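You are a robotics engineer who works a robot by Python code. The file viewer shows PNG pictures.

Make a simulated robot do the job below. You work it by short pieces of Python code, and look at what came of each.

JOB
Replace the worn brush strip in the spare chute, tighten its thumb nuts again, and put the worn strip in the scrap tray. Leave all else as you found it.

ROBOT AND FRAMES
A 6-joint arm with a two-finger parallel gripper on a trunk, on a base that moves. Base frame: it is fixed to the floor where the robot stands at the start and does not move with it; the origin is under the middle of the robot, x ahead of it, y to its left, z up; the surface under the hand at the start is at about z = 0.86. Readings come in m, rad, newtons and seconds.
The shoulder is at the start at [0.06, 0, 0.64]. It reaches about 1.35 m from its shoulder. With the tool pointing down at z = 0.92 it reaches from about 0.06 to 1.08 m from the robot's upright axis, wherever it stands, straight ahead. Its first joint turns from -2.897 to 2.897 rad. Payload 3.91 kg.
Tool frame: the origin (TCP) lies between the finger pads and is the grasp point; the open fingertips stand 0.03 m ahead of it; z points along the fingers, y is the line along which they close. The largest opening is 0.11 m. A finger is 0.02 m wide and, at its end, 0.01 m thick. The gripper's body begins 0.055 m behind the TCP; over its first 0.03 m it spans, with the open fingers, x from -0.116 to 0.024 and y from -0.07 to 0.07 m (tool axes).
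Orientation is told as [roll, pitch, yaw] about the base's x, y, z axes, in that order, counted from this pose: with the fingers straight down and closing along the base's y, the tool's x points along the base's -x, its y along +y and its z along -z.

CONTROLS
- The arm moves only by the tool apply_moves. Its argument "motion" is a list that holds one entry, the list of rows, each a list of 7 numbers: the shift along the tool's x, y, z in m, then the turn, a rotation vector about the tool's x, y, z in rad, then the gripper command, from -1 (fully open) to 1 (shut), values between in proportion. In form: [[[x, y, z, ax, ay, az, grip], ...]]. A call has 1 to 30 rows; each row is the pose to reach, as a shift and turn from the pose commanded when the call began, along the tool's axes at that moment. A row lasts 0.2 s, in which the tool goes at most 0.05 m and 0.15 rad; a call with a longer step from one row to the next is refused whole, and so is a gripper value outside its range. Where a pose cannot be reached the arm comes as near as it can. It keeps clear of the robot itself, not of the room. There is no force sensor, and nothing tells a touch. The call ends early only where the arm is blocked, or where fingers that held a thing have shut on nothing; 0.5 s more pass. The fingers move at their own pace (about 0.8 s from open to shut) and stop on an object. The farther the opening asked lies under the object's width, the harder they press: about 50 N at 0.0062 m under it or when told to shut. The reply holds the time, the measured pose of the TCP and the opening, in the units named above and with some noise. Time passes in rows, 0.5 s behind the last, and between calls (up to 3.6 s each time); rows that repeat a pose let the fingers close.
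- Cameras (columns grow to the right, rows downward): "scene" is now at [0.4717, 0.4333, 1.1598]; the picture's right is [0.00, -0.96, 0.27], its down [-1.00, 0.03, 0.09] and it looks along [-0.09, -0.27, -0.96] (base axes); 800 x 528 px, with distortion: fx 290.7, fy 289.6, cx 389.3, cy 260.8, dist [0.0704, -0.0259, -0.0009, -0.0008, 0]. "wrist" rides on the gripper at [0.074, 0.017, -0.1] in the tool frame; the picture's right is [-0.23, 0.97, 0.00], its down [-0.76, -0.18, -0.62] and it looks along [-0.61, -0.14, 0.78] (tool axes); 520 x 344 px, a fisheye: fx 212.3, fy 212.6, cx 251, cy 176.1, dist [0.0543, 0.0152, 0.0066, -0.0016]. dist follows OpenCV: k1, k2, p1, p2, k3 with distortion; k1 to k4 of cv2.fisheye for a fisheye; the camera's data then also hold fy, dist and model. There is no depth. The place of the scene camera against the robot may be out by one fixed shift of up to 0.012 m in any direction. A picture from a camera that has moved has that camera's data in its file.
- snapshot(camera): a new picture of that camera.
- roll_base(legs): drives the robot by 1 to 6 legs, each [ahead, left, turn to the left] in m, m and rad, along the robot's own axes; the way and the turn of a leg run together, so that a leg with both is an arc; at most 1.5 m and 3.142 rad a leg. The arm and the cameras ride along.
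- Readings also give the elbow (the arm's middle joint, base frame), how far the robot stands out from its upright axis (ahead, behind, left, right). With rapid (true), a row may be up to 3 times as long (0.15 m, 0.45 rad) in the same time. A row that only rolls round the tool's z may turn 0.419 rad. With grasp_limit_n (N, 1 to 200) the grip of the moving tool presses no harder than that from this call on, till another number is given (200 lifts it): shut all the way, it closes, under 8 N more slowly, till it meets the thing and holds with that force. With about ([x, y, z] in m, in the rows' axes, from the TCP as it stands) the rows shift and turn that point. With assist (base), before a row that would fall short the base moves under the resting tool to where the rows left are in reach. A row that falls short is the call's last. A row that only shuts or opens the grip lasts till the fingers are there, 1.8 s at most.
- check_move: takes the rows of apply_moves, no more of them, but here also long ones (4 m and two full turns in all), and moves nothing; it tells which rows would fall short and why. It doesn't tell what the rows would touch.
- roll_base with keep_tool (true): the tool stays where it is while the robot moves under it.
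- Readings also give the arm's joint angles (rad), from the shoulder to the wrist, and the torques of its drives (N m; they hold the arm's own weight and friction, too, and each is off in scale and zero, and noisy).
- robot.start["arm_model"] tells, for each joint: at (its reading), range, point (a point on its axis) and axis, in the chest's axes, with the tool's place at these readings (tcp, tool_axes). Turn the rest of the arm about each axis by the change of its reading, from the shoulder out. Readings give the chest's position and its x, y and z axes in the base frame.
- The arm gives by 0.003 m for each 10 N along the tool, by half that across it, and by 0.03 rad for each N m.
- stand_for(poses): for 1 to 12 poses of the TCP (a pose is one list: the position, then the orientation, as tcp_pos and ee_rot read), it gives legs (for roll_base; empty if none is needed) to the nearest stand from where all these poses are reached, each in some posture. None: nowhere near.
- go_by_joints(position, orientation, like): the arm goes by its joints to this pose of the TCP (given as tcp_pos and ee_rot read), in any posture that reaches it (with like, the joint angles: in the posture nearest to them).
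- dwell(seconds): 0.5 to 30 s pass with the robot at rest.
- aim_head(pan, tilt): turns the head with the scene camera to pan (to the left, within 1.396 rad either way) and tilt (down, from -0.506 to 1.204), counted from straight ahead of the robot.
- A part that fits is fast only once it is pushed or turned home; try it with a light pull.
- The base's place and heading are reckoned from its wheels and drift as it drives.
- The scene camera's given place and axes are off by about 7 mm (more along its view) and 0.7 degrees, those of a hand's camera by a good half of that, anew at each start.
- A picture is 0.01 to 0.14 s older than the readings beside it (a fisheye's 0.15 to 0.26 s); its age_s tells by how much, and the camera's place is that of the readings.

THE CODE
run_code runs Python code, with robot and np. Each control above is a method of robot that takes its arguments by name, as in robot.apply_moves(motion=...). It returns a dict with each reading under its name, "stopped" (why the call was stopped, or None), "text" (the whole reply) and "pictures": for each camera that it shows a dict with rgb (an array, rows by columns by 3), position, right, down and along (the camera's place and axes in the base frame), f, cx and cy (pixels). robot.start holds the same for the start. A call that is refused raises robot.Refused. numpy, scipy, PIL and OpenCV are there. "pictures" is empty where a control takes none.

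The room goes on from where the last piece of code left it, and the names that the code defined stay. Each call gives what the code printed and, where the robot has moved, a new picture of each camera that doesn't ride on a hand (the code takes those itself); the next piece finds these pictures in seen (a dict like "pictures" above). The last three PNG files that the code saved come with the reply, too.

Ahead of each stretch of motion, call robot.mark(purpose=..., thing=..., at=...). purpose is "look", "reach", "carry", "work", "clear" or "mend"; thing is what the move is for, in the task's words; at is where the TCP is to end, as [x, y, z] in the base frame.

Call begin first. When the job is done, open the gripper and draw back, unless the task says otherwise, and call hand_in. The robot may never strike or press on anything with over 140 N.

Request:
begin()

```text
The code runs in /workdir/runs/start0.
time: 0.0
tcp_pos: [0.3731, 0.4637, 1.1376]
ee_rot: [-0.001, 0.002, -0.001]
grip_width: 0.11
joint angles: [-0.979, -0.047, 0.0, 1.501, 0.0, 1.688, 0.979]
joint torques: [-0.71, -15.97, 1.72, -15.16, -0.29, -0.31, -0.13]
elbow: [0.0707, 0.0158, 1.2311]
robot x, y, heading: [0.0007, 0.0021, -0.002]
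stands out: [0.495, 0.305, 0.533, 0.305]
chest position: [0.0604, 0.0006, 0.6385]
chest axes: [[1.0, 0.0, -0.002], [0.0, 1.0, -0.0015], [0.002, 0.0015, 1.0]]
head pan, tilt: [-0.271, 0.094]
at 0 s; pictures: scene
```

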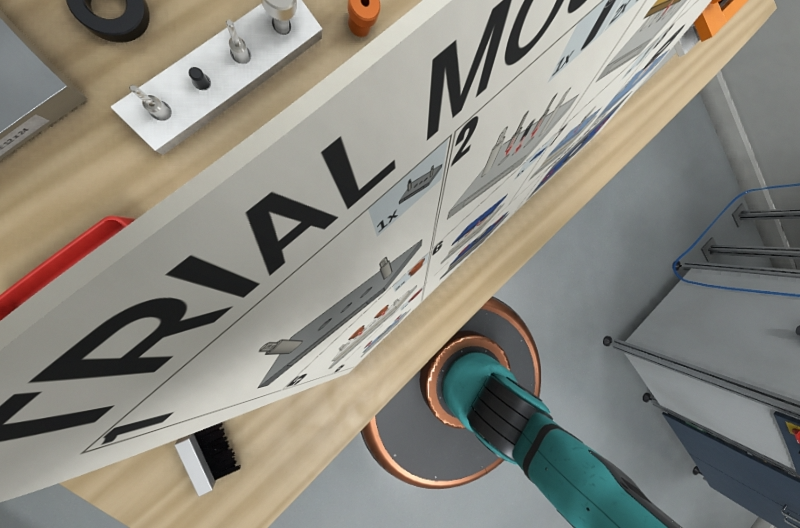

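```python
print(robot.start.keys())
for k,v in robot.start.items():
    if k!='pictures': print(k, v)
from PIL import Image
for k,p in robot.start['pictures'].items():
    print(k,{a:b for a,b in p.items() if a!='rgb'})
r=robot.snapshot(camera='wrist')
print(r['text'])
p=r['pictures']['wrist']; print({a:b for a,b in p.items() if a!='rgb'})
Image.fromarray(p['rgb']).resize((1560,1032),Image.LANCZOS).save('w.png')
r=robot.snapshot(camera='scene')
p=r['pictures']['scene']; print({a:b for a,b in p.items() if a!='rgb'})
Image.fromarray(p['rgb']).resize((1600,1056),Image.LANCZOS).save('s.png')
print([m for m in dir(robot) if not m.startswith('_')])
```

```text
dict_keys(['stopped', 'text', 'time', 'tcp_pos', 'ee_rot', 'grip_width', 'joint angles', 'joint torques', 'elbow', 'robot x, y, heading', 'stands out', 'chest position', 'chest axes', 'head pan, tilt', 'pictures', 'arm_model'])
stopped None
text time: 0.0
tcp_pos: [0.3731, 0.4637, 1.1376]
ee_rot: [-0.001, 0.002, -0.001]
grip_width: 0.11
joint angles: [-0.979, -0.047, 0.0, 1.501, 0.0, 1.688, 0.979]
joint torques: [-0.71, -15.97, 1.72, -15.16, -0.29, -0.31, -0.13]
elbow: [0.0707, 0.0158, 1.2311]
robot x, y, heading: [0.0007, 0.0021, -0.002]
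stands out: [0.495, 0.305, 0.533, 0.305]
chest position: [0.0604, 0.0006, 0.6385]
chest axes: [[1.0, 0.0, -0.002], [0.0, 1.0, -0.0015], [0.002, 0.0015, 1.0]]
head pan, tilt: [-0.271, 0.094]
time 0.0
tcp_pos [0.3731, 0.4637, 1.1376]
ee_rot [-0.001, 0.002, -0.001]
grip_width 0.11
joint angles [-0.979, -0.047, 0.0, 1.501, 0.0, 1.688, 0.979]
joint torques [-0.71, -15.97, 1.72, -15.16, -0.29, -0.31, -0.13]
elbow [0.0707, 0.0158, 1.2311]
robot x, y, heading [0.0007, 0.0021, -0.002]
stands out [0.495, 0.305, 0.533, 0.305]
chest position [0.0604, 0.0006, 0.6385]
chest axes [[1.0, 0.0, -0.002], [0.0, 1.0, -0.0015], [0.002, 0.0015, 1.0]]
head pan, tilt [-0.271, 0.094]
arm_model {'at': [-0.97983, -0.04782, 0.0, 1.50063, -0.00052, 1.68791, 0.97983], 'range': [[-2.86234, 2.86234], [-1.46608, 2.05949], [0.0, 0.0], [0.03491, 2.56563], [-2.86234, 2.86234], [-2.00713, 2.00713], [-3.00197, 3.00197]], 'point': [[-0.001, -0.0007, -0.1494], [-0.0013, -0.001, 0.0006], [-0.0063, -0.0083, 0.1783], [0.0075, 0.013, 0.595], [0.1012, 0.1527, 0.662], [0.307, 0.4595, 0.7067], [0.3072, 0.4597, 0.6367]], 'axis': [[0.002, 0.0015, -1.0], [-0.8304, 0.5571, -0.0008], [0.0, 0.0, 0.0], [-0.8304, 0.5571, -0.0008], [0.553, 0.8245, 0.1201], [-0.8304, 0.5572, -0.0014], [0.003, 0.002, -1.0]], 'slides': [False, False, False, False, False, False, False], 'tcp': [0.3076, 0.4599, 0.5017], 'tool_axes': [[-1.0, 0.0001, -0.003], [0.0, 1.0, 0.002], [0.003, 0.002, -1.0]]}
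scene {'position': array([0.4717, 0.4333, 1.1598]), 'right': array([ 2.000e-04, -9.632e-01,  2.687e-01]), 'down': array([-0.9955,  0.0252,  0.091 ]), 'along': array([-0.0944, -0.2675, -0.9589]), 'f': 290.7, 'cx': 389.3, 'cy': 260.8, 'fy': 289.6, 'dist': array([ 0.0704, -0.0259, -0.0009, -0.0008,  0.    ]), 'model': 'radial', 'age_s': 0.087}
wrist {'position': array([0.2971, 0.4806, 1.2363]), 'right': array([ 2.279e-01,  9.737e-01, -6.000e-04]), 'down': array([ 0.7624, -0.178 ,  0.6222]), 'along': array([ 0.6057, -0.1422, -0.7829]), 'f': 212.3, 'cx': 251.0, 'cy': 176.1, 'fy': 212.6, 'dist': array([ 0.0543,  0.0152,  0.0066, -0.0016]), 'model': 'fisheye', 'age_s': 0.261}
taken
{'position': array([0.2971, 0.4806, 1.2363]), 'right': array([ 2.279e-01,  9.737e-01, -6.000e-04]), 'down': array([ 0.7624, -0.178 ,  0.6222]), 'along': array([ 0.6057, -0.1422, -0.7829]), 'f': 212.3, 'cx': 251.0, 'cy': 176.1, 'fy': 212.6, 'dist': array([ 0.0543,  0.0152,  0.0066, -0.0016]), 'model': 'fisheye', 'age_s': 0.261}
{'position': array([0.4717, 0.4333, 1.1598]), 'right': array([ 2.000e-04, -9.632e-01,  2.687e-01]), 'down': array([-0.9955,  0.0252,  0.091 ]), 'along': array([-0.0944, -0.2675, -0.9589]), 'f': 290.7, 'cx': 389.3, 'cy': 260.8, 'fy': 289.6, 'dist': array([ 0.0704, -0.0259, -0.0009, -0.0008,  0.    ]), 'model': 'radial', 'age_s': 0.087}
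['Refused', 'start']
at 0 s; pictures: w.png, s.png
```

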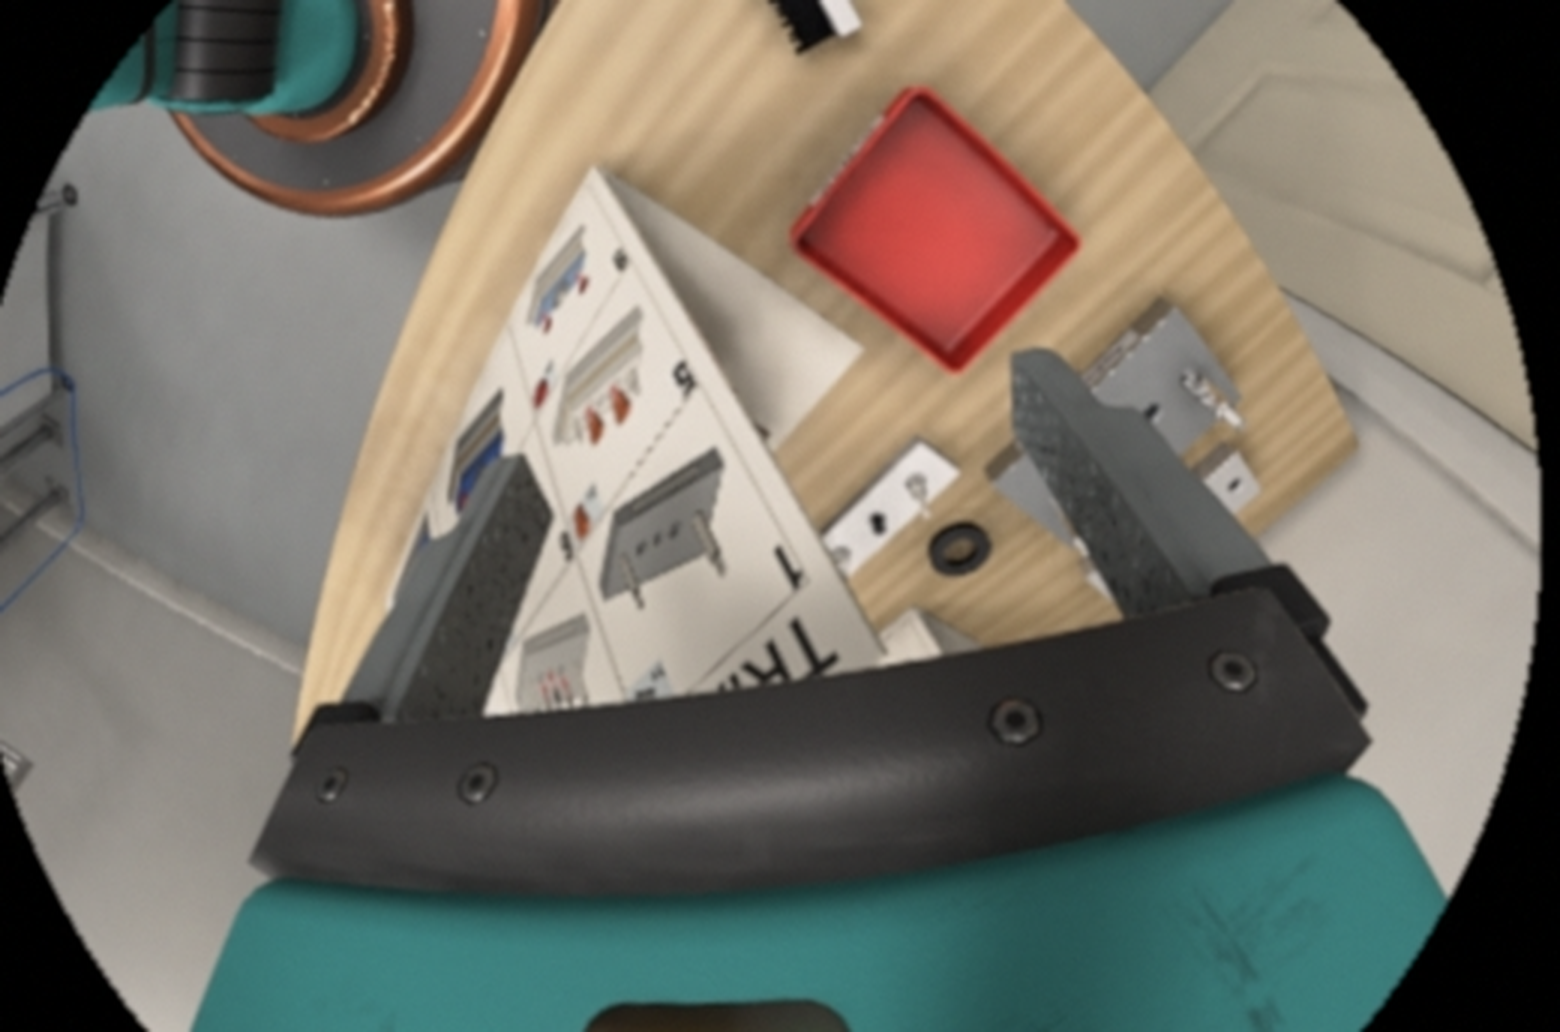

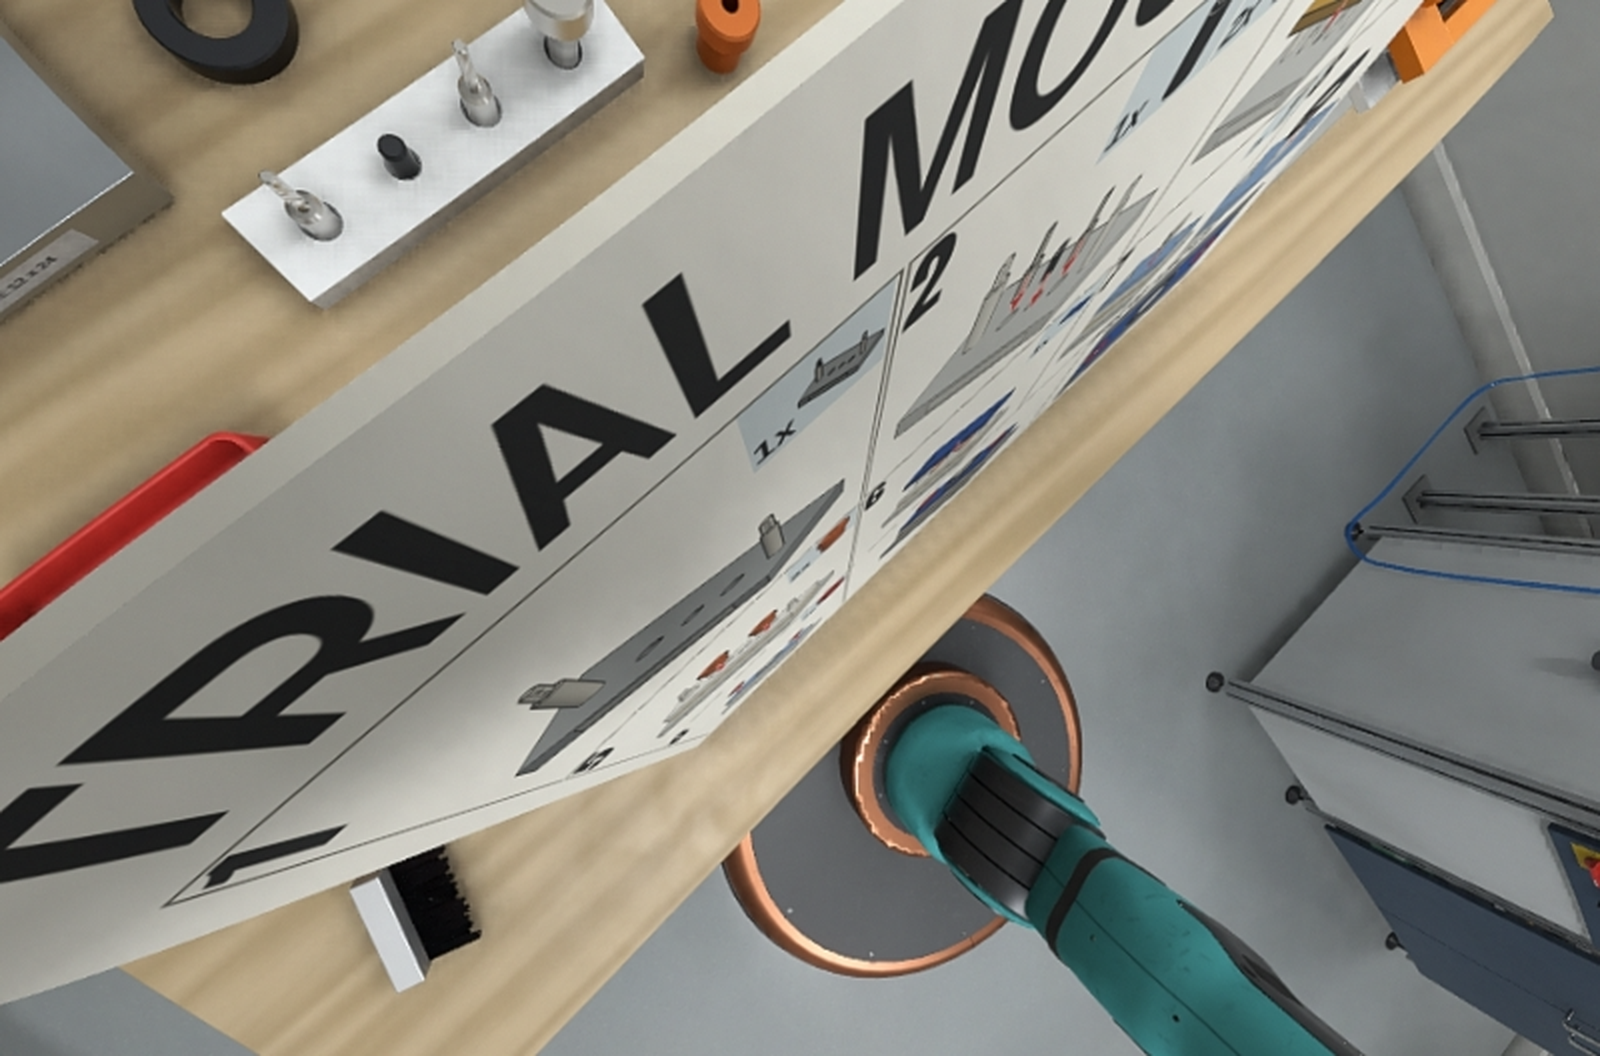

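```python
import cv2, pickle
from scipy.spatial.transform import Rotation as Rot
np.set_printoptions(precision=4,suppress=True)
def Kof(p): return np.array([[p['f'],0,p['cx']],[0,p['fy'],p['cy']],[0,0,1.]])
def Rof(p): return np.stack([p['right'],p['down'],p['along']],1)
def proj(p,X):
    X=np.asarray(X,float).reshape(-1,3)
    C=(X-p['position'])@Rof(p)
    d=p['dist']
    if p['model']=='fisheye':
        r=np.hypot(C[:,0],C[:,1]); th=np.arctan2(r,C[:,2])
        td=th*(1+d[0]*th**2+d[1]*th**4+d[2]*th**6+d[3]*th**8)
        s=td/np.maximum(r,1e-9)
        uv=np.stack([p['f']*C[:,0]*s+p['cx'],p['fy']*C[:,1]*s+p['cy']],1)
        uv[th>1.5]=-1e4
    else:
        z=np.maximum(C[:,2],1e-6); x=C[:,0]/z;y=C[:,1]/z;r2=x*x+y*y
        k=1+d[0]*r2+d[1]*r2**2+d[4]*r2**3
        xd=x*k+2*d[2]*x*y+d[3]*(r2+2*x*x); yd=y*k+d[2]*(r2+2*y*y)+2*d[3]*x*y
        uv=np.stack([p['f']*xd+p['cx'],p['fy']*yd+p['cy']],1)
        uv[(C[:,2]<=0)|(r2>3.3)]=-1e4
    return uv
def ray(p,uv):
    uv=np.asarray(uv,float).reshape(-1,1,2)
    if p['model']=='fisheye':
        n=cv2.fisheye.undistortPoints(uv,Kof(p),np.array(p['dist'],float)).reshape(-1,2)
    else:
        n=cv2.undistortPointsIter(uv,Kof(p),np.array(p['dist'],float),None,None,(3,100,1e-9)).reshape(-1,2)
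    v=np.c_[n,np.ones(len(n))]@Rof(p).T
    return v/np.linalg.norm(v,axis=1,keepdims=True)
def onz(p,uv,z):
    v=ray(p,uv); t=(z-p['position'][2])/v[:,2]
    return p['position']+v*t[:,None]
def tri(obs):
    A=np.zeros((3,3));b=np.zeros(3)
    for p,uv in obs:
        v=ray(p,uv)[0];M=np.eye(3)-np.outer(v,v);A+=M;b+=M@p['position']
    X=np.linalg.solve(A,b)
    return X,[np.round(proj(p,X)[0]-np.array(uv),1) for p,uv in obs]
def ortho(p,z,x0,x1,y0,y1,res=0.001,grid=0.1):
    # up = +x, left = +y
    xs=np.arange(x1,x0,-res); ys=np.arange(y1,y0,-res)
    XX,YY=np.meshgrid(xs,ys,indexing='ij')
    uv=proj(p,np.c_[XX.ravel(),YY.ravel(),np.full(XX.size,z)]).astype(np.float32).reshape(len(xs),len(ys),2)
    im=cv2.remap(p['rgb'],uv[...,0],uv[...,1],cv2.INTER_CUBIC)
    if grid:
        for gx in np.arange(np.ceil(x0/grid)*grid,x1,grid):
            i=int((x1-gx)/res); cv2.line(im,(0,i),(im.shape[1],i),(0,255,255),1); cv2.putText(im,'x%.2f'%gx,(2,i-2),0,0.45,(255,0,255),1)
        for gy in np.arange(np.ceil(y0/grid)*grid,y1,grid):
            j=int((y1-gy)/res); cv2.line(im,(j,0),(j,im.shape[0]),(0,255,255),1); cv2.putText(im,'y%.2f'%gy,(j+2,12),0,0.45,(255,0,255),1)
    return im
def save(im,n): Image.fromarray(im).save(n)
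def crop(p,u0,v0,u1,v1,s,n=None,tick=20):
    im=cv2.resize(p['rgb'][v0:v1,u0:u1],None,fx=s,fy=s,interpolation=cv2.INTER_CUBIC)
    for u in range((u0//tick+1)*tick,u1,tick):
        j=int((u-u0+.5)*s); cv2.line(im,(j,0),(j,8),(255,0,255),1); cv2.putText(im,str(u),(j-12,20),0,0.4,(255,0,255),1)
    for v in range((v0//tick+1)*tick,v1,tick):
        i=int((v-v0+.5)*s); cv2.line(im,(0,i),(8,i),(255,0,255),1); cv2.putText(im,str(v),(10,i+4),0,0.4,(255,0,255),1)
    if n: save(im,n)
    return im
def snap(c): return robot.snapshot(camera=c)['pictures'][c]
S0=snap('scene');W0=snap('wrist')
save(ortho(S0,0.86,-0.3,1.3,-0.6,1.3,0.0016),'a.png')
save(ortho(W0,0.86,-0.3,1.3,-0.6,1.3,0.0016),'b.png')
print(tri([(S0,(350,370)),(W0,(597/3,167/3))]))
print(tri([(S0,(111,107)),(W0,(958/3,470/3))]))
print(tri([(S0,(108,217)),(W0,(955/3,370/3))]))
```

```text
(array([0.3181, 0.3868, 0.846 ]), [array([3.8, 0.7]), array([ 2.5, -0.3])])
(array([0.5647, 0.5693, 0.8699]), [array([4.8, 2.9]), array([1.2, 0.7])])
(array([0.4807, 0.5696, 0.8831]), [array([7.8, 2.9]), array([2.2, 1.1])])
at 0 s; pictures: a.png, b.png
```

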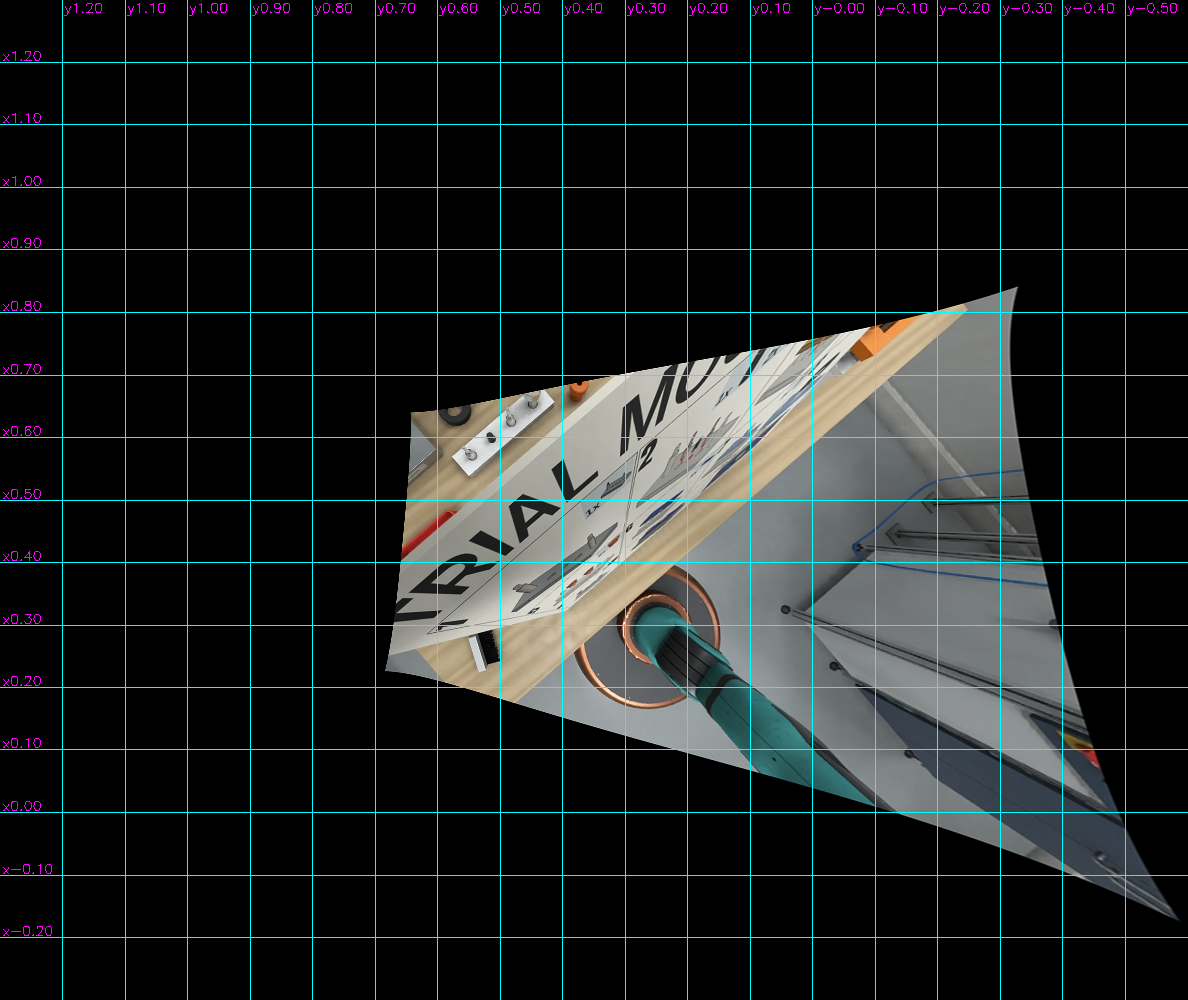

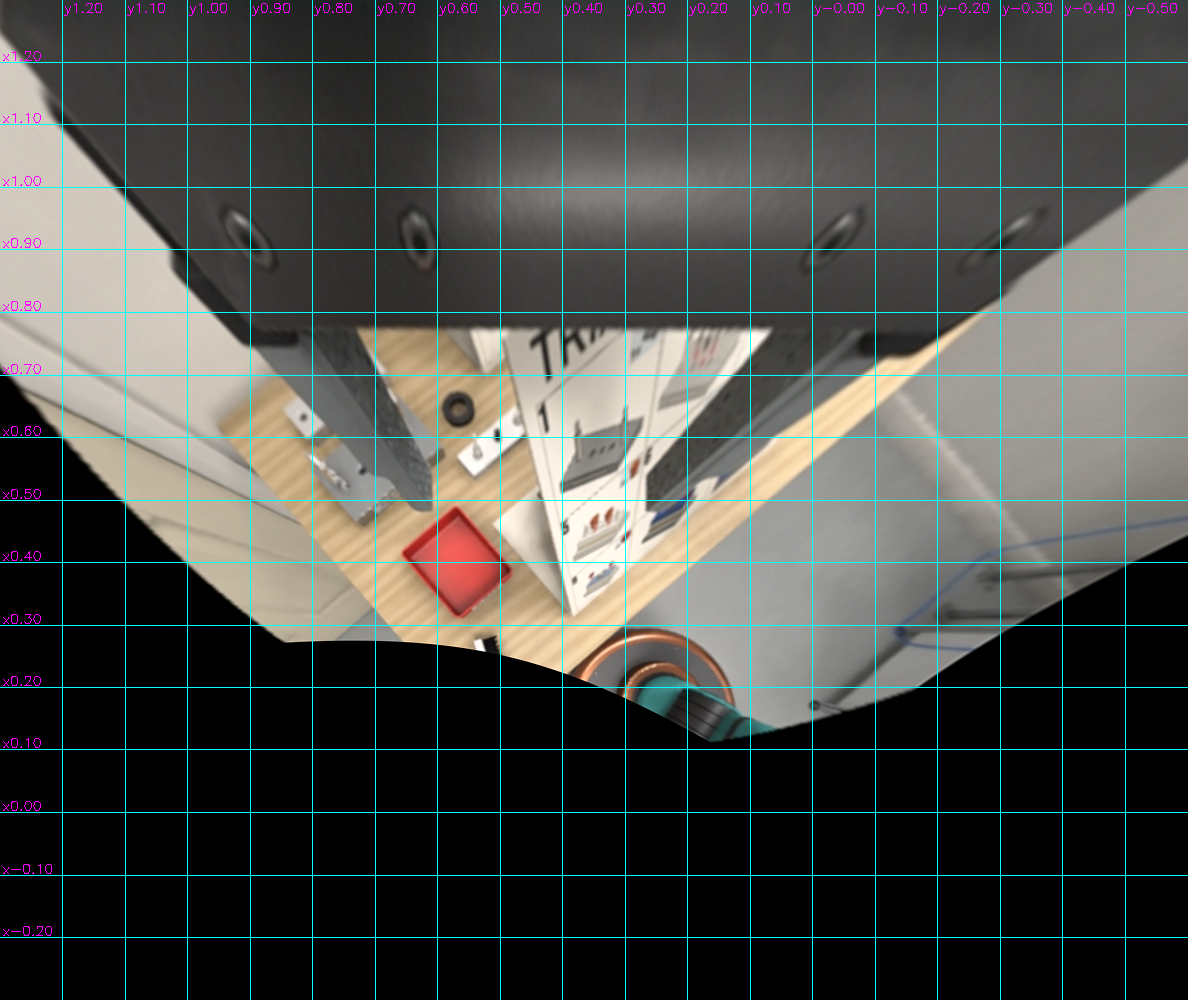

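```python
print(tri([(S0,(210/2,880/2)),(W0,(795/3,585/3))]))
print(tri([(S0,(520/2,773/2)),(W0,(720/3,455/3))]))
robot.mark(purpose='look',thing='spare chute',at=[0.3731,0.4637,1.1376])
r=robot.aim_head(pan=-0.2,tilt=-0.5)
print(r['text'])
S1=snap('scene');print({a:b for a,b in S1.items() if a!='rgb'})
crop(S1,0,0,800,528,2,'s.png',50)
```

```text
(array([0.4328, 0.4655, 1.0955]), [array([25. ,  0.5]), array([3.7, 1.2])])
(array([0.4124, 0.4466, 1.0441]), [array([13.9,  2. ]), array([4.7, 0.3])])
time: 1.4
tcp_pos: [0.3732, 0.4638, 1.1372]
ee_rot: [-0.001, 0.002, -0.001]
grip_width: 0.11
joint angles: [-0.979, -0.047, 0.0, 1.501, 0.0, 1.689, 0.979]
joint torques: [-1.05, -16.05, 1.57, -15.08, -0.44, -0.38, -0.13]
elbow: [0.0707, 0.0158, 1.2311]
robot x, y, heading: [0.0007, 0.0021, -0.002]
stands out: [0.535, 0.305, 0.534, 0.305]
chest position: [0.0604, 0.0006, 0.6385]
chest axes: [[1.0, 0.0, -0.002], [0.0, 1.0, -0.0015], [0.002, 0.0015, 1.0]]
head pan, tilt: [-0.201, -0.501]
{'position': array([0.5321, 0.4467, 1.1843]), 'right': array([ 0.0003, -0.9796,  0.2008]), 'down': array([-0.8781, -0.0963, -0.4686]), 'along': array([ 0.4784, -0.1762, -0.8603]), 'f': 290.7, 'cx': 389.3, 'cy': 260.8, 'fy': 289.6, 'dist': array([ 0.0704, -0.0259, -0.0009, -0.0008,  0.    ]), 'model': 'radial', 'age_s': 0.09}
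at 1 s; pictures: scene, s.png
```

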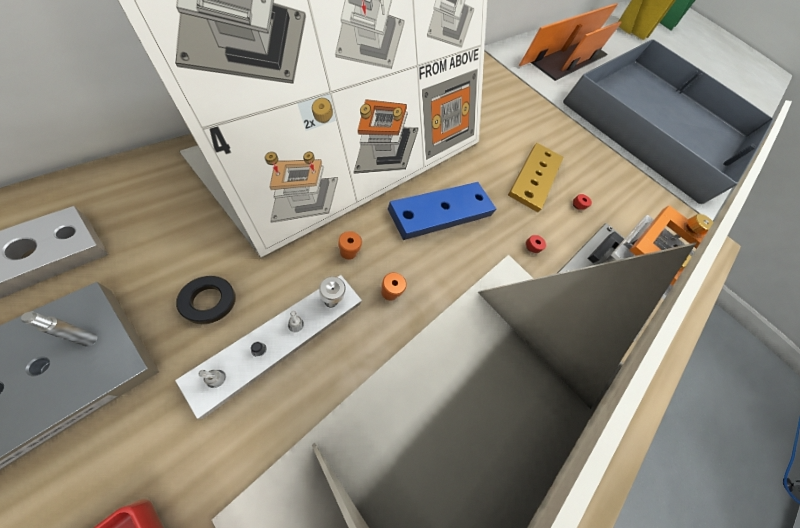

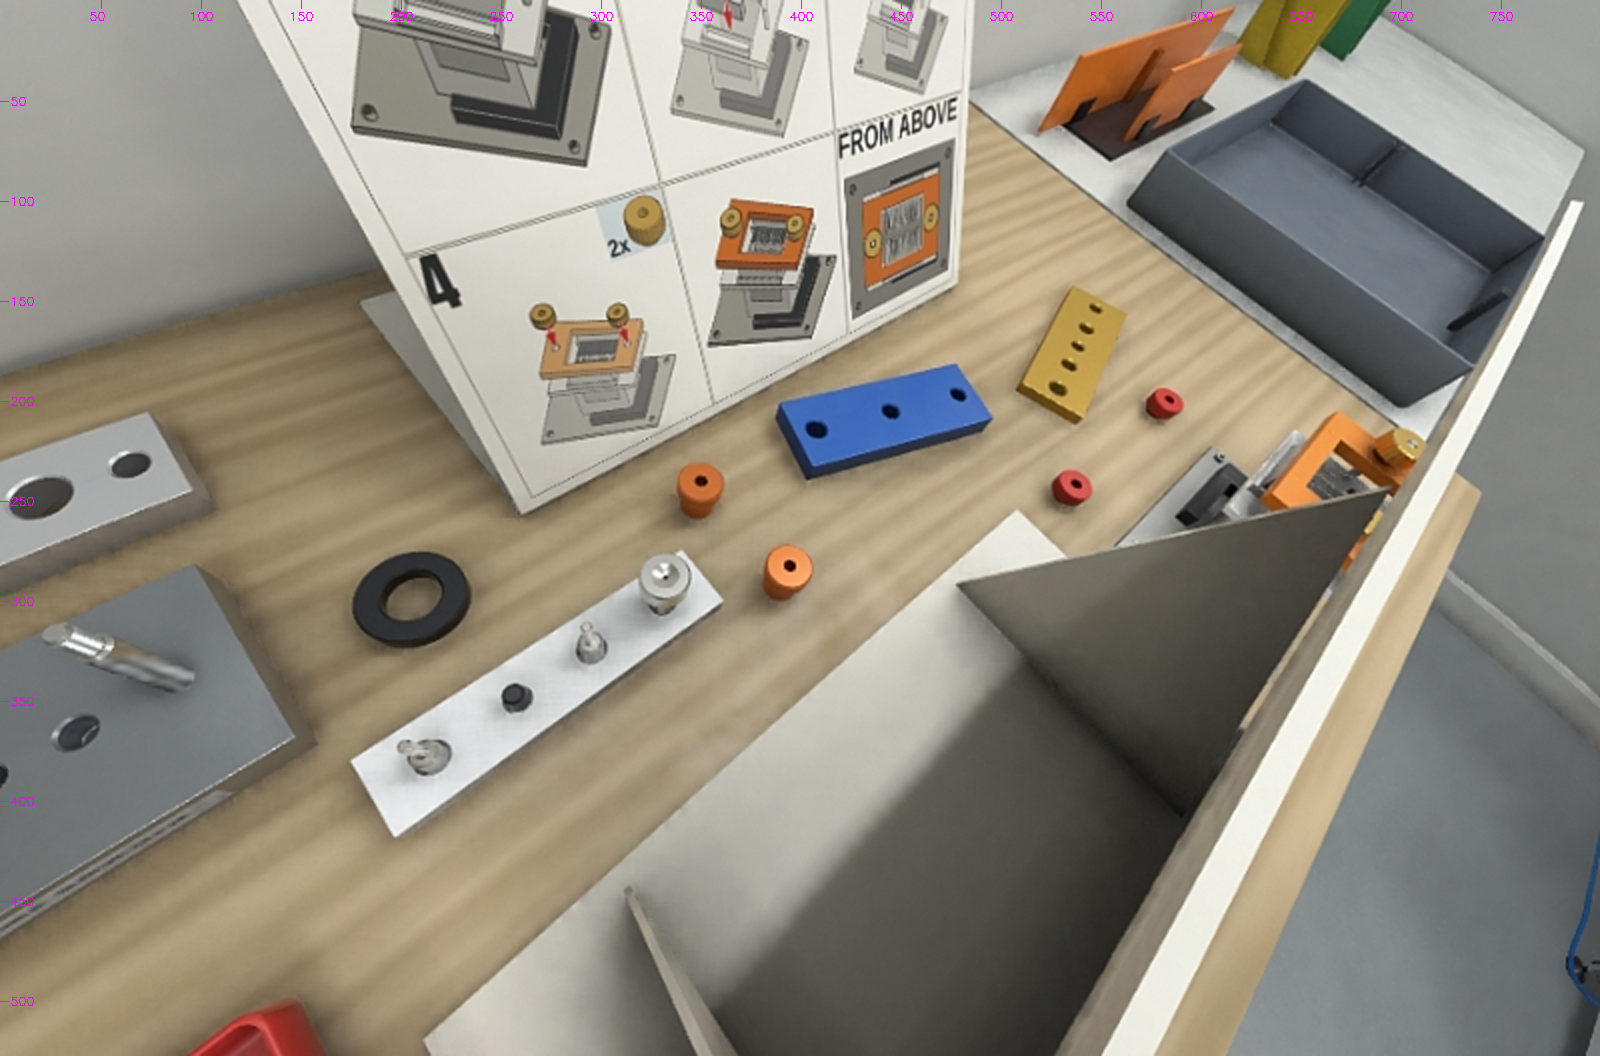

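```python
def plane(p,a,b):
    v=ray(p,[a,b]);n=np.cross(v[0],v[1]);n/=np.linalg.norm(n);return n,n@p['position']
def line2(pl1,pl2):
    d=np.cross(pl1[0],pl2[0]);d/=np.linalg.norm(d)
    X=np.linalg.solve(np.array([pl1[0],pl2[0],d]),[pl1[1],pl2[1],d@np.array([.5,.4,1])]);return X,d
# back top edge
print(line2(plane(S0,(0,320),(425,0)),plane(S1,(551,527),(785,101))))
print(line2(plane(S0,(0,348),(450,0)),plane(S1,(573,527),(791,102))))
for z in (1.10,1.12,1.13,1.14): print(onz(S1,[(788,101)],z), onz(S0,[(0,500)],z))
print(onz(S1,[(262,257),(479,142),(508,255),(212,521),(740,247),(486,51),(605,224)],0.86))
print(tri([(S0,(111,107)),(S1,(176,381))]),tri([(S0,(730/2,3)),(S1,(790/2,566/2))]),tri([(S0,(1550/2,3)),(S1,(1480/2,492/2))]))
save(ortho(S1,0.86,0.2,1.5,-0.5,1.0,0.0012),'a.png')
crop(S1,160,0,500,260,4,'b.png')
crop(S1,560,170,760,300,6,'c.png')
```

```text
(array([0.5109, 0.4076, 1.1186]), array([-0.653 ,  0.7573,  0.0115]))
(array([0.5089, 0.4066, 1.1199]), array([-0.6541,  0.7564,  0.0068]))
[[0.7634 0.0981 1.1   ]] [[0.4281 0.4823 1.1   ]]
[[0.7085 0.1808 1.12  ]] [[0.4427 0.4659 1.12  ]]
[[0.6811 0.2221 1.13  ]] [[0.45   0.4577 1.13  ]]
[[0.6536 0.2635 1.14  ]] [[0.4573 0.4495 1.14  ]]
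[[ 0.7008  0.5323  0.86  ]
 [ 0.9746  0.2156  0.86  ]
 [ 0.7409  0.2064  0.86  ]
 [ 0.4669  0.5199  0.86  ]
 [ 0.8084 -0.2485  0.86  ]
 [ 1.291   0.1521  0.86  ]
 [ 0.8213  0.0174  0.86  ]]
(array([0.5651, 0.5709, 0.8739]), [array([-1.1,  0.1]), array([ 0.9, -0.2])]) (array([0.6731, 0.377 , 0.8784]), [array([-0.2,  0. ]), array([ 0.1, -0. ])]) (array([ 0.8026, -0.2284,  0.8684]), [array([ 1.3, -0.1]), array([-1.4,  0.2])])
at 1 s; pictures: a.png, b.png, c.png
```

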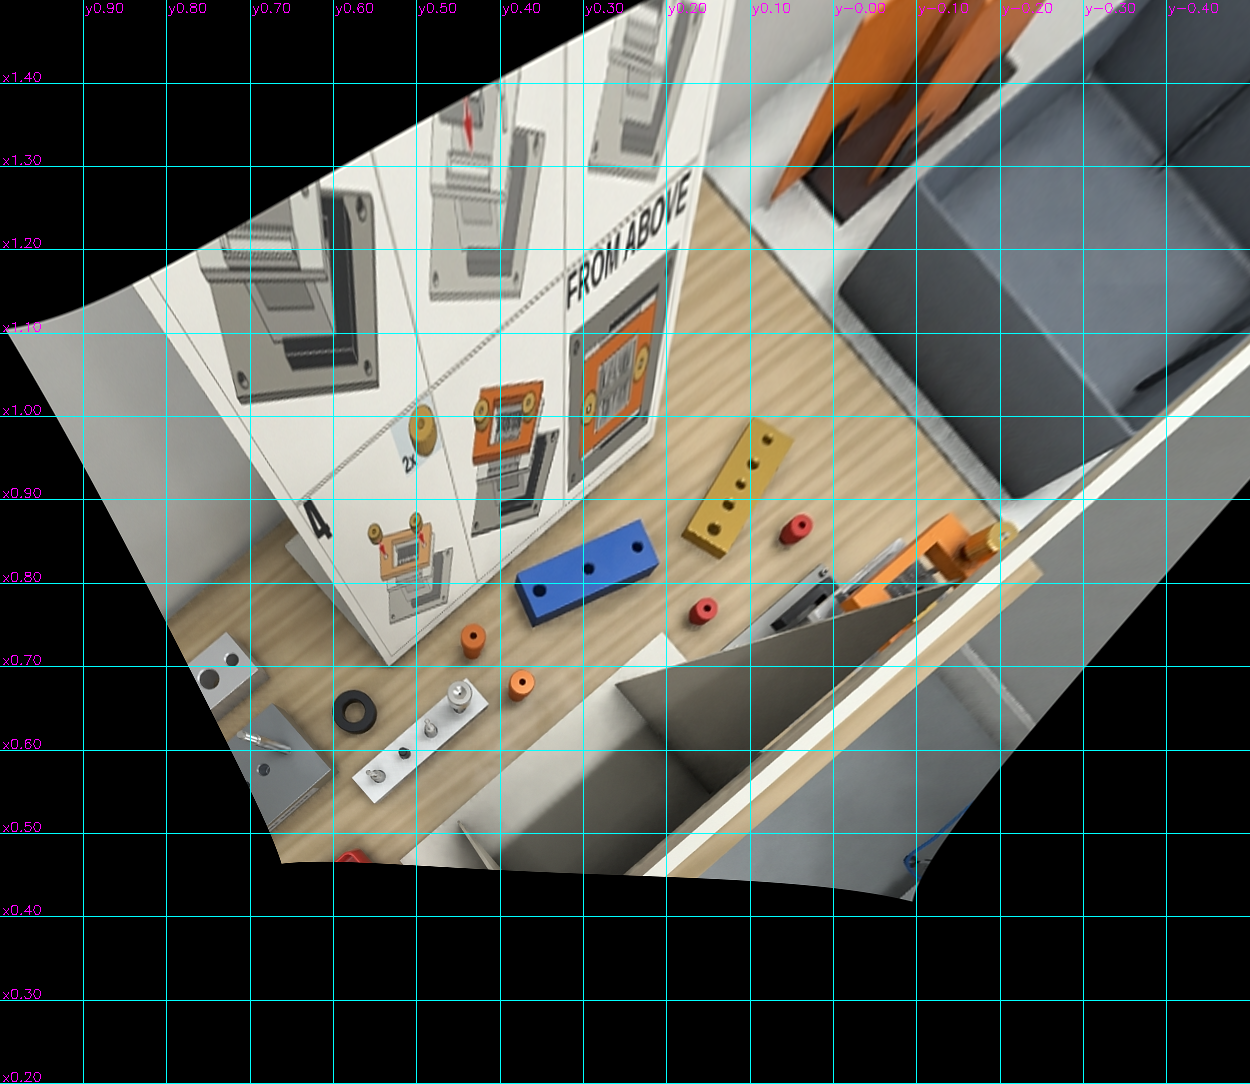

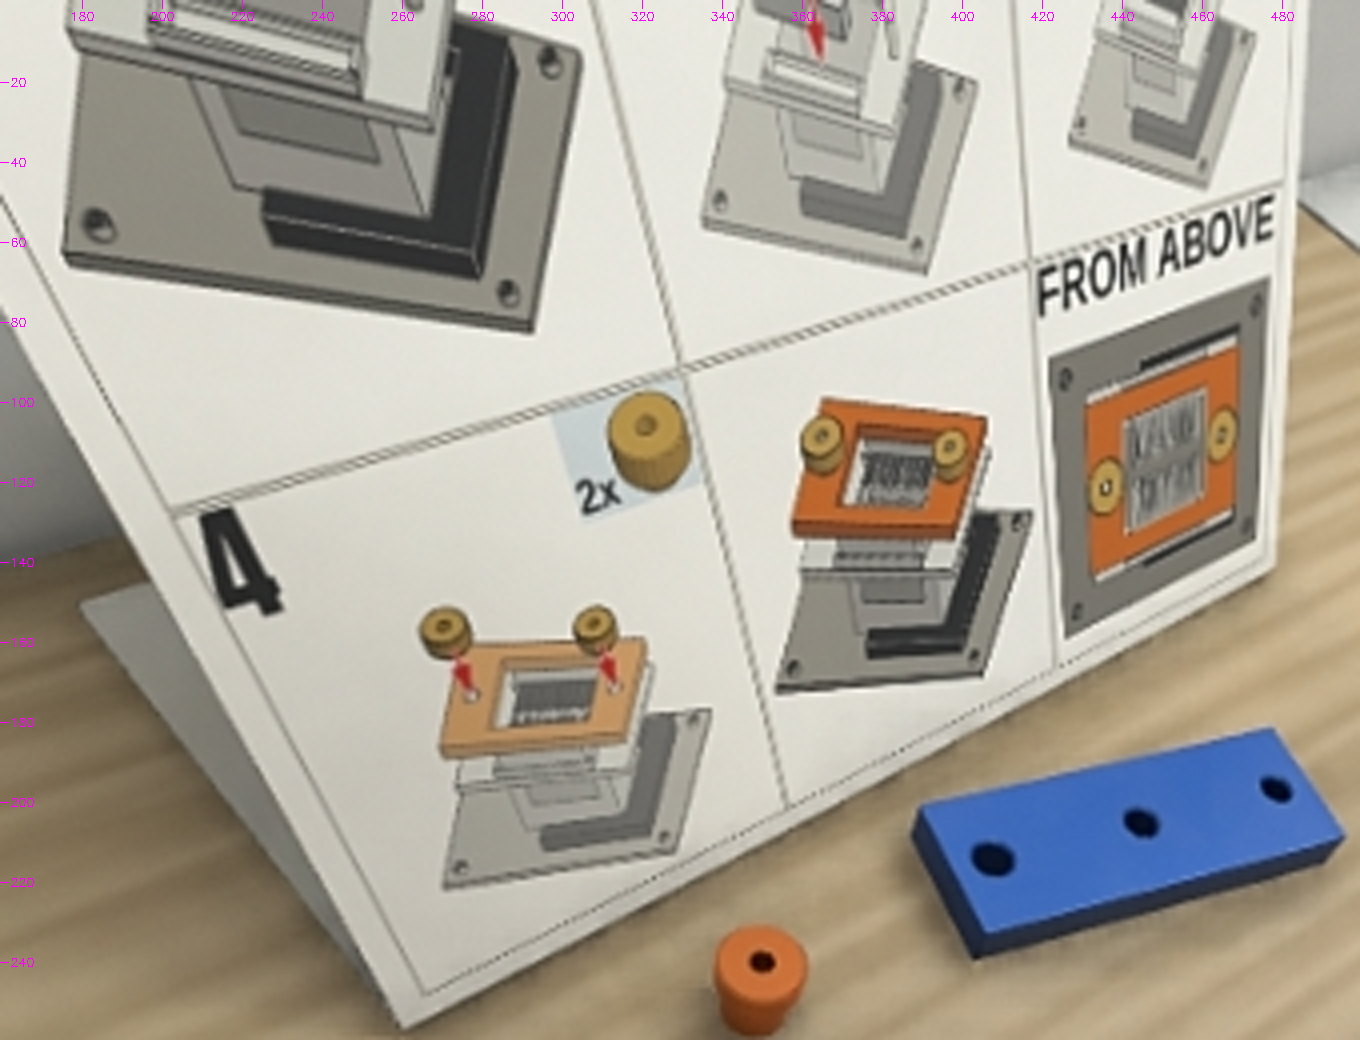

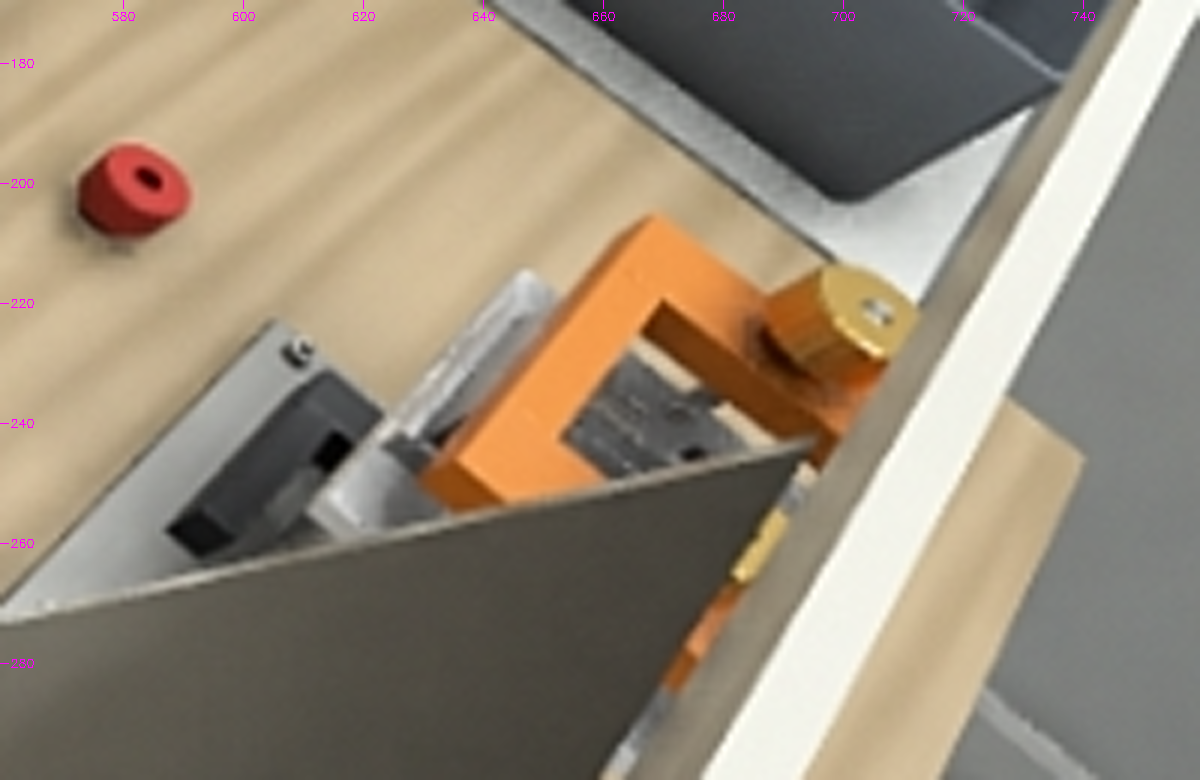

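```python
from scipy.spatial.transform import Slerp
from scipy.interpolate import PchipInterpolator
R0=np.diag([-1.,1,-1])
def Rt(rpy): return Rot.from_euler('xyz',rpy).as_matrix()@R0
TH=0.713
U=np.array([np.sin(TH),-np.cos(TH),0]);V=np.array([np.cos(TH),np.sin(TH),0]);Z=np.array([0,0,1.])
def B(u,v,z): return u*U+v*V+z*Z
def uvz(X): X=np.asarray(X); return np.stack([X@U,X@V,X@Z],-1)
cmd=dict(p=np.array([0.3731,0.4637,1.1374]),rpy=np.array([-0.001,0.002,-0.001]),g=-1.0)
last={'r':r}
def gw(w): return float(np.clip(1-2*w/0.11,-1,1))
def send(poses,**kw):
    # poses: list of (p,rpy,g), absolute
    out=None
    for i in range(0,len(poses),30):
        ch=poses[i:i+30]; Rc=Rt(cmd['rpy']); rows=[]
        for p,rpy,g in ch:
            rows.append([float(a) for a in np.r_[Rc.T@(np.array(p)-cmd['p']),Rot.from_matrix(Rc.T@Rt(rpy)).as_rotvec(),g]])
        out=robot.apply_moves(motion=[rows],**kw); last['r']=out
        if out['stopped']:
            print('STOPPED',out['text']); cmd.update(p=np.array(out['tcp_pos']),rpy=np.array(out['ee_rot']),g=ch[-1][2]); return out
        cmd.update(p=np.array(ch[-1][0],float),rpy=np.array(ch[-1][1],float),g=ch[-1][2])
    return out
def plan(wps,v=0.04,w=0.135,minrows=2):
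    # wps: list of (p, yaw or rpy or None, g or None); smooth path through them
    P=[np.r_[cmd['p'],cmd['rpy'],cmd['g']]]
    for p,a,g in wps:
        rpy=P[-1][3:6] if a is None else (np.array([0,0,a]) if np.isscalar(a) else np.array(a))
        P.append(np.r_[P[-1][:3] if p is None else p,rpy,P[-1][6] if g is None else g])
    P=np.array(P)
    d=np.maximum(np.maximum(np.linalg.norm(np.diff(P[:,:3],axis=0),axis=1)/v,np.linalg.norm(np.diff(P[:,3:6],axis=0),axis=1)/w),1e-3)
    s=np.r_[0,np.cumsum(d)]
    Q=P.copy();Q[:,:3]=uvz(P[:,:3])
    f=PchipInterpolator(s,Q,axis=0)
    ss=np.linspace(0,s[-1],600);F=f(ss);F[:,:3]=F[:,:1]*U+F[:,1:2]*V+F[:,2:3]*Z
    dd=np.maximum(np.maximum(np.linalg.norm(np.diff(F[:,:3],axis=0),axis=1)/v,np.linalg.norm(np.diff(F[:,3:6],axis=0),axis=1)/w),1e-9)
    a=np.r_[0,np.cumsum(dd)];L=a[-1]
    n=minrows
    while True:
        k=np.arange(n); st=np.minimum(1,np.minimum((k+.7)/2.2,(n-k-.4)/2.4))
        if st.sum()>=L: break
        n+=1
    t=np.cumsum(st)/st.sum()*L
    G=np.stack([np.interp(t,a,F[:,j]) for j in range(7)],1)
    return [(g[:3],g[3:6],float(np.clip(g[6],-1,1))) for g in G]
def go(wps,v=0.04,w=0.135,minrows=2,quiet=False,**kw):
    out=send(plan(wps,v,w,minrows),**kw)
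    if not quiet: show(out)
    return out
def show(o): print('t',o['time'],'uvz',uvz(o['tcp_pos']),'rot',o['ee_rot'],'err',np.array(o['tcp_pos'])-cmd['p'],'w',o['grip_width'],'tq',o['joint torques'])
PICS={}
def shot(name,cams=('scene','wrist')):
    o=last['r']
    for c in cams:
        p=dict(snap(c)); p['tcp']=np.array(o['tcp_pos']);p['rpy']=np.array(o['ee_rot']);p['cmd']={k:np.copy(v) for k,v in cmd.items()};p['head']=o['head pan, tilt'];p['w']=o['grip_width']
        PICS[c[0].upper()+name]=p
    return [PICS[c[0].upper()+name] for c in cams]
for n,p,h in (('S0',S0,[-0.271,0.094]),('W0',W0,[-0.271,0.094]),('S1',S1,[-0.201,-0.501])):
    p=dict(p);p['tcp']=cmd['p'].copy();p['rpy']=cmd['rpy'].copy();p['head']=h;p['w']=0.11;p['cmd']={k:np.copy(v) for k,v in cmd.items()};PICS[n]=p
robot.mark(purpose='reach',thing='thumb nut',at=[0.42,0.42,1.28])
go([(np.array([0.375,0.461,1.20]),0,None),(np.array([0.42,0.42,1.28]),0,None)])
s,w=shot('2')
crop(s,0,0,800,528,2,'a.png',50);crop(w,0,0,520,344,3,'b.png',50);crop(s,130,0,480,260,4,'c.png')
print(s['position'])
```

```text
t 4.2 uvz [-0.0434  0.5908  1.2809] rot [-0.001, 0.002, -0.001] err [-0.0015 -0.0007  0.0009] w 0.11 tq [-1.45, -17.93, 1.85, -13.56, -0.36, -0.25, -0.14]
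[0.5778 0.4019 1.328 ]
at 4 s; pictures: scene, a.png, b.png, c.png
```

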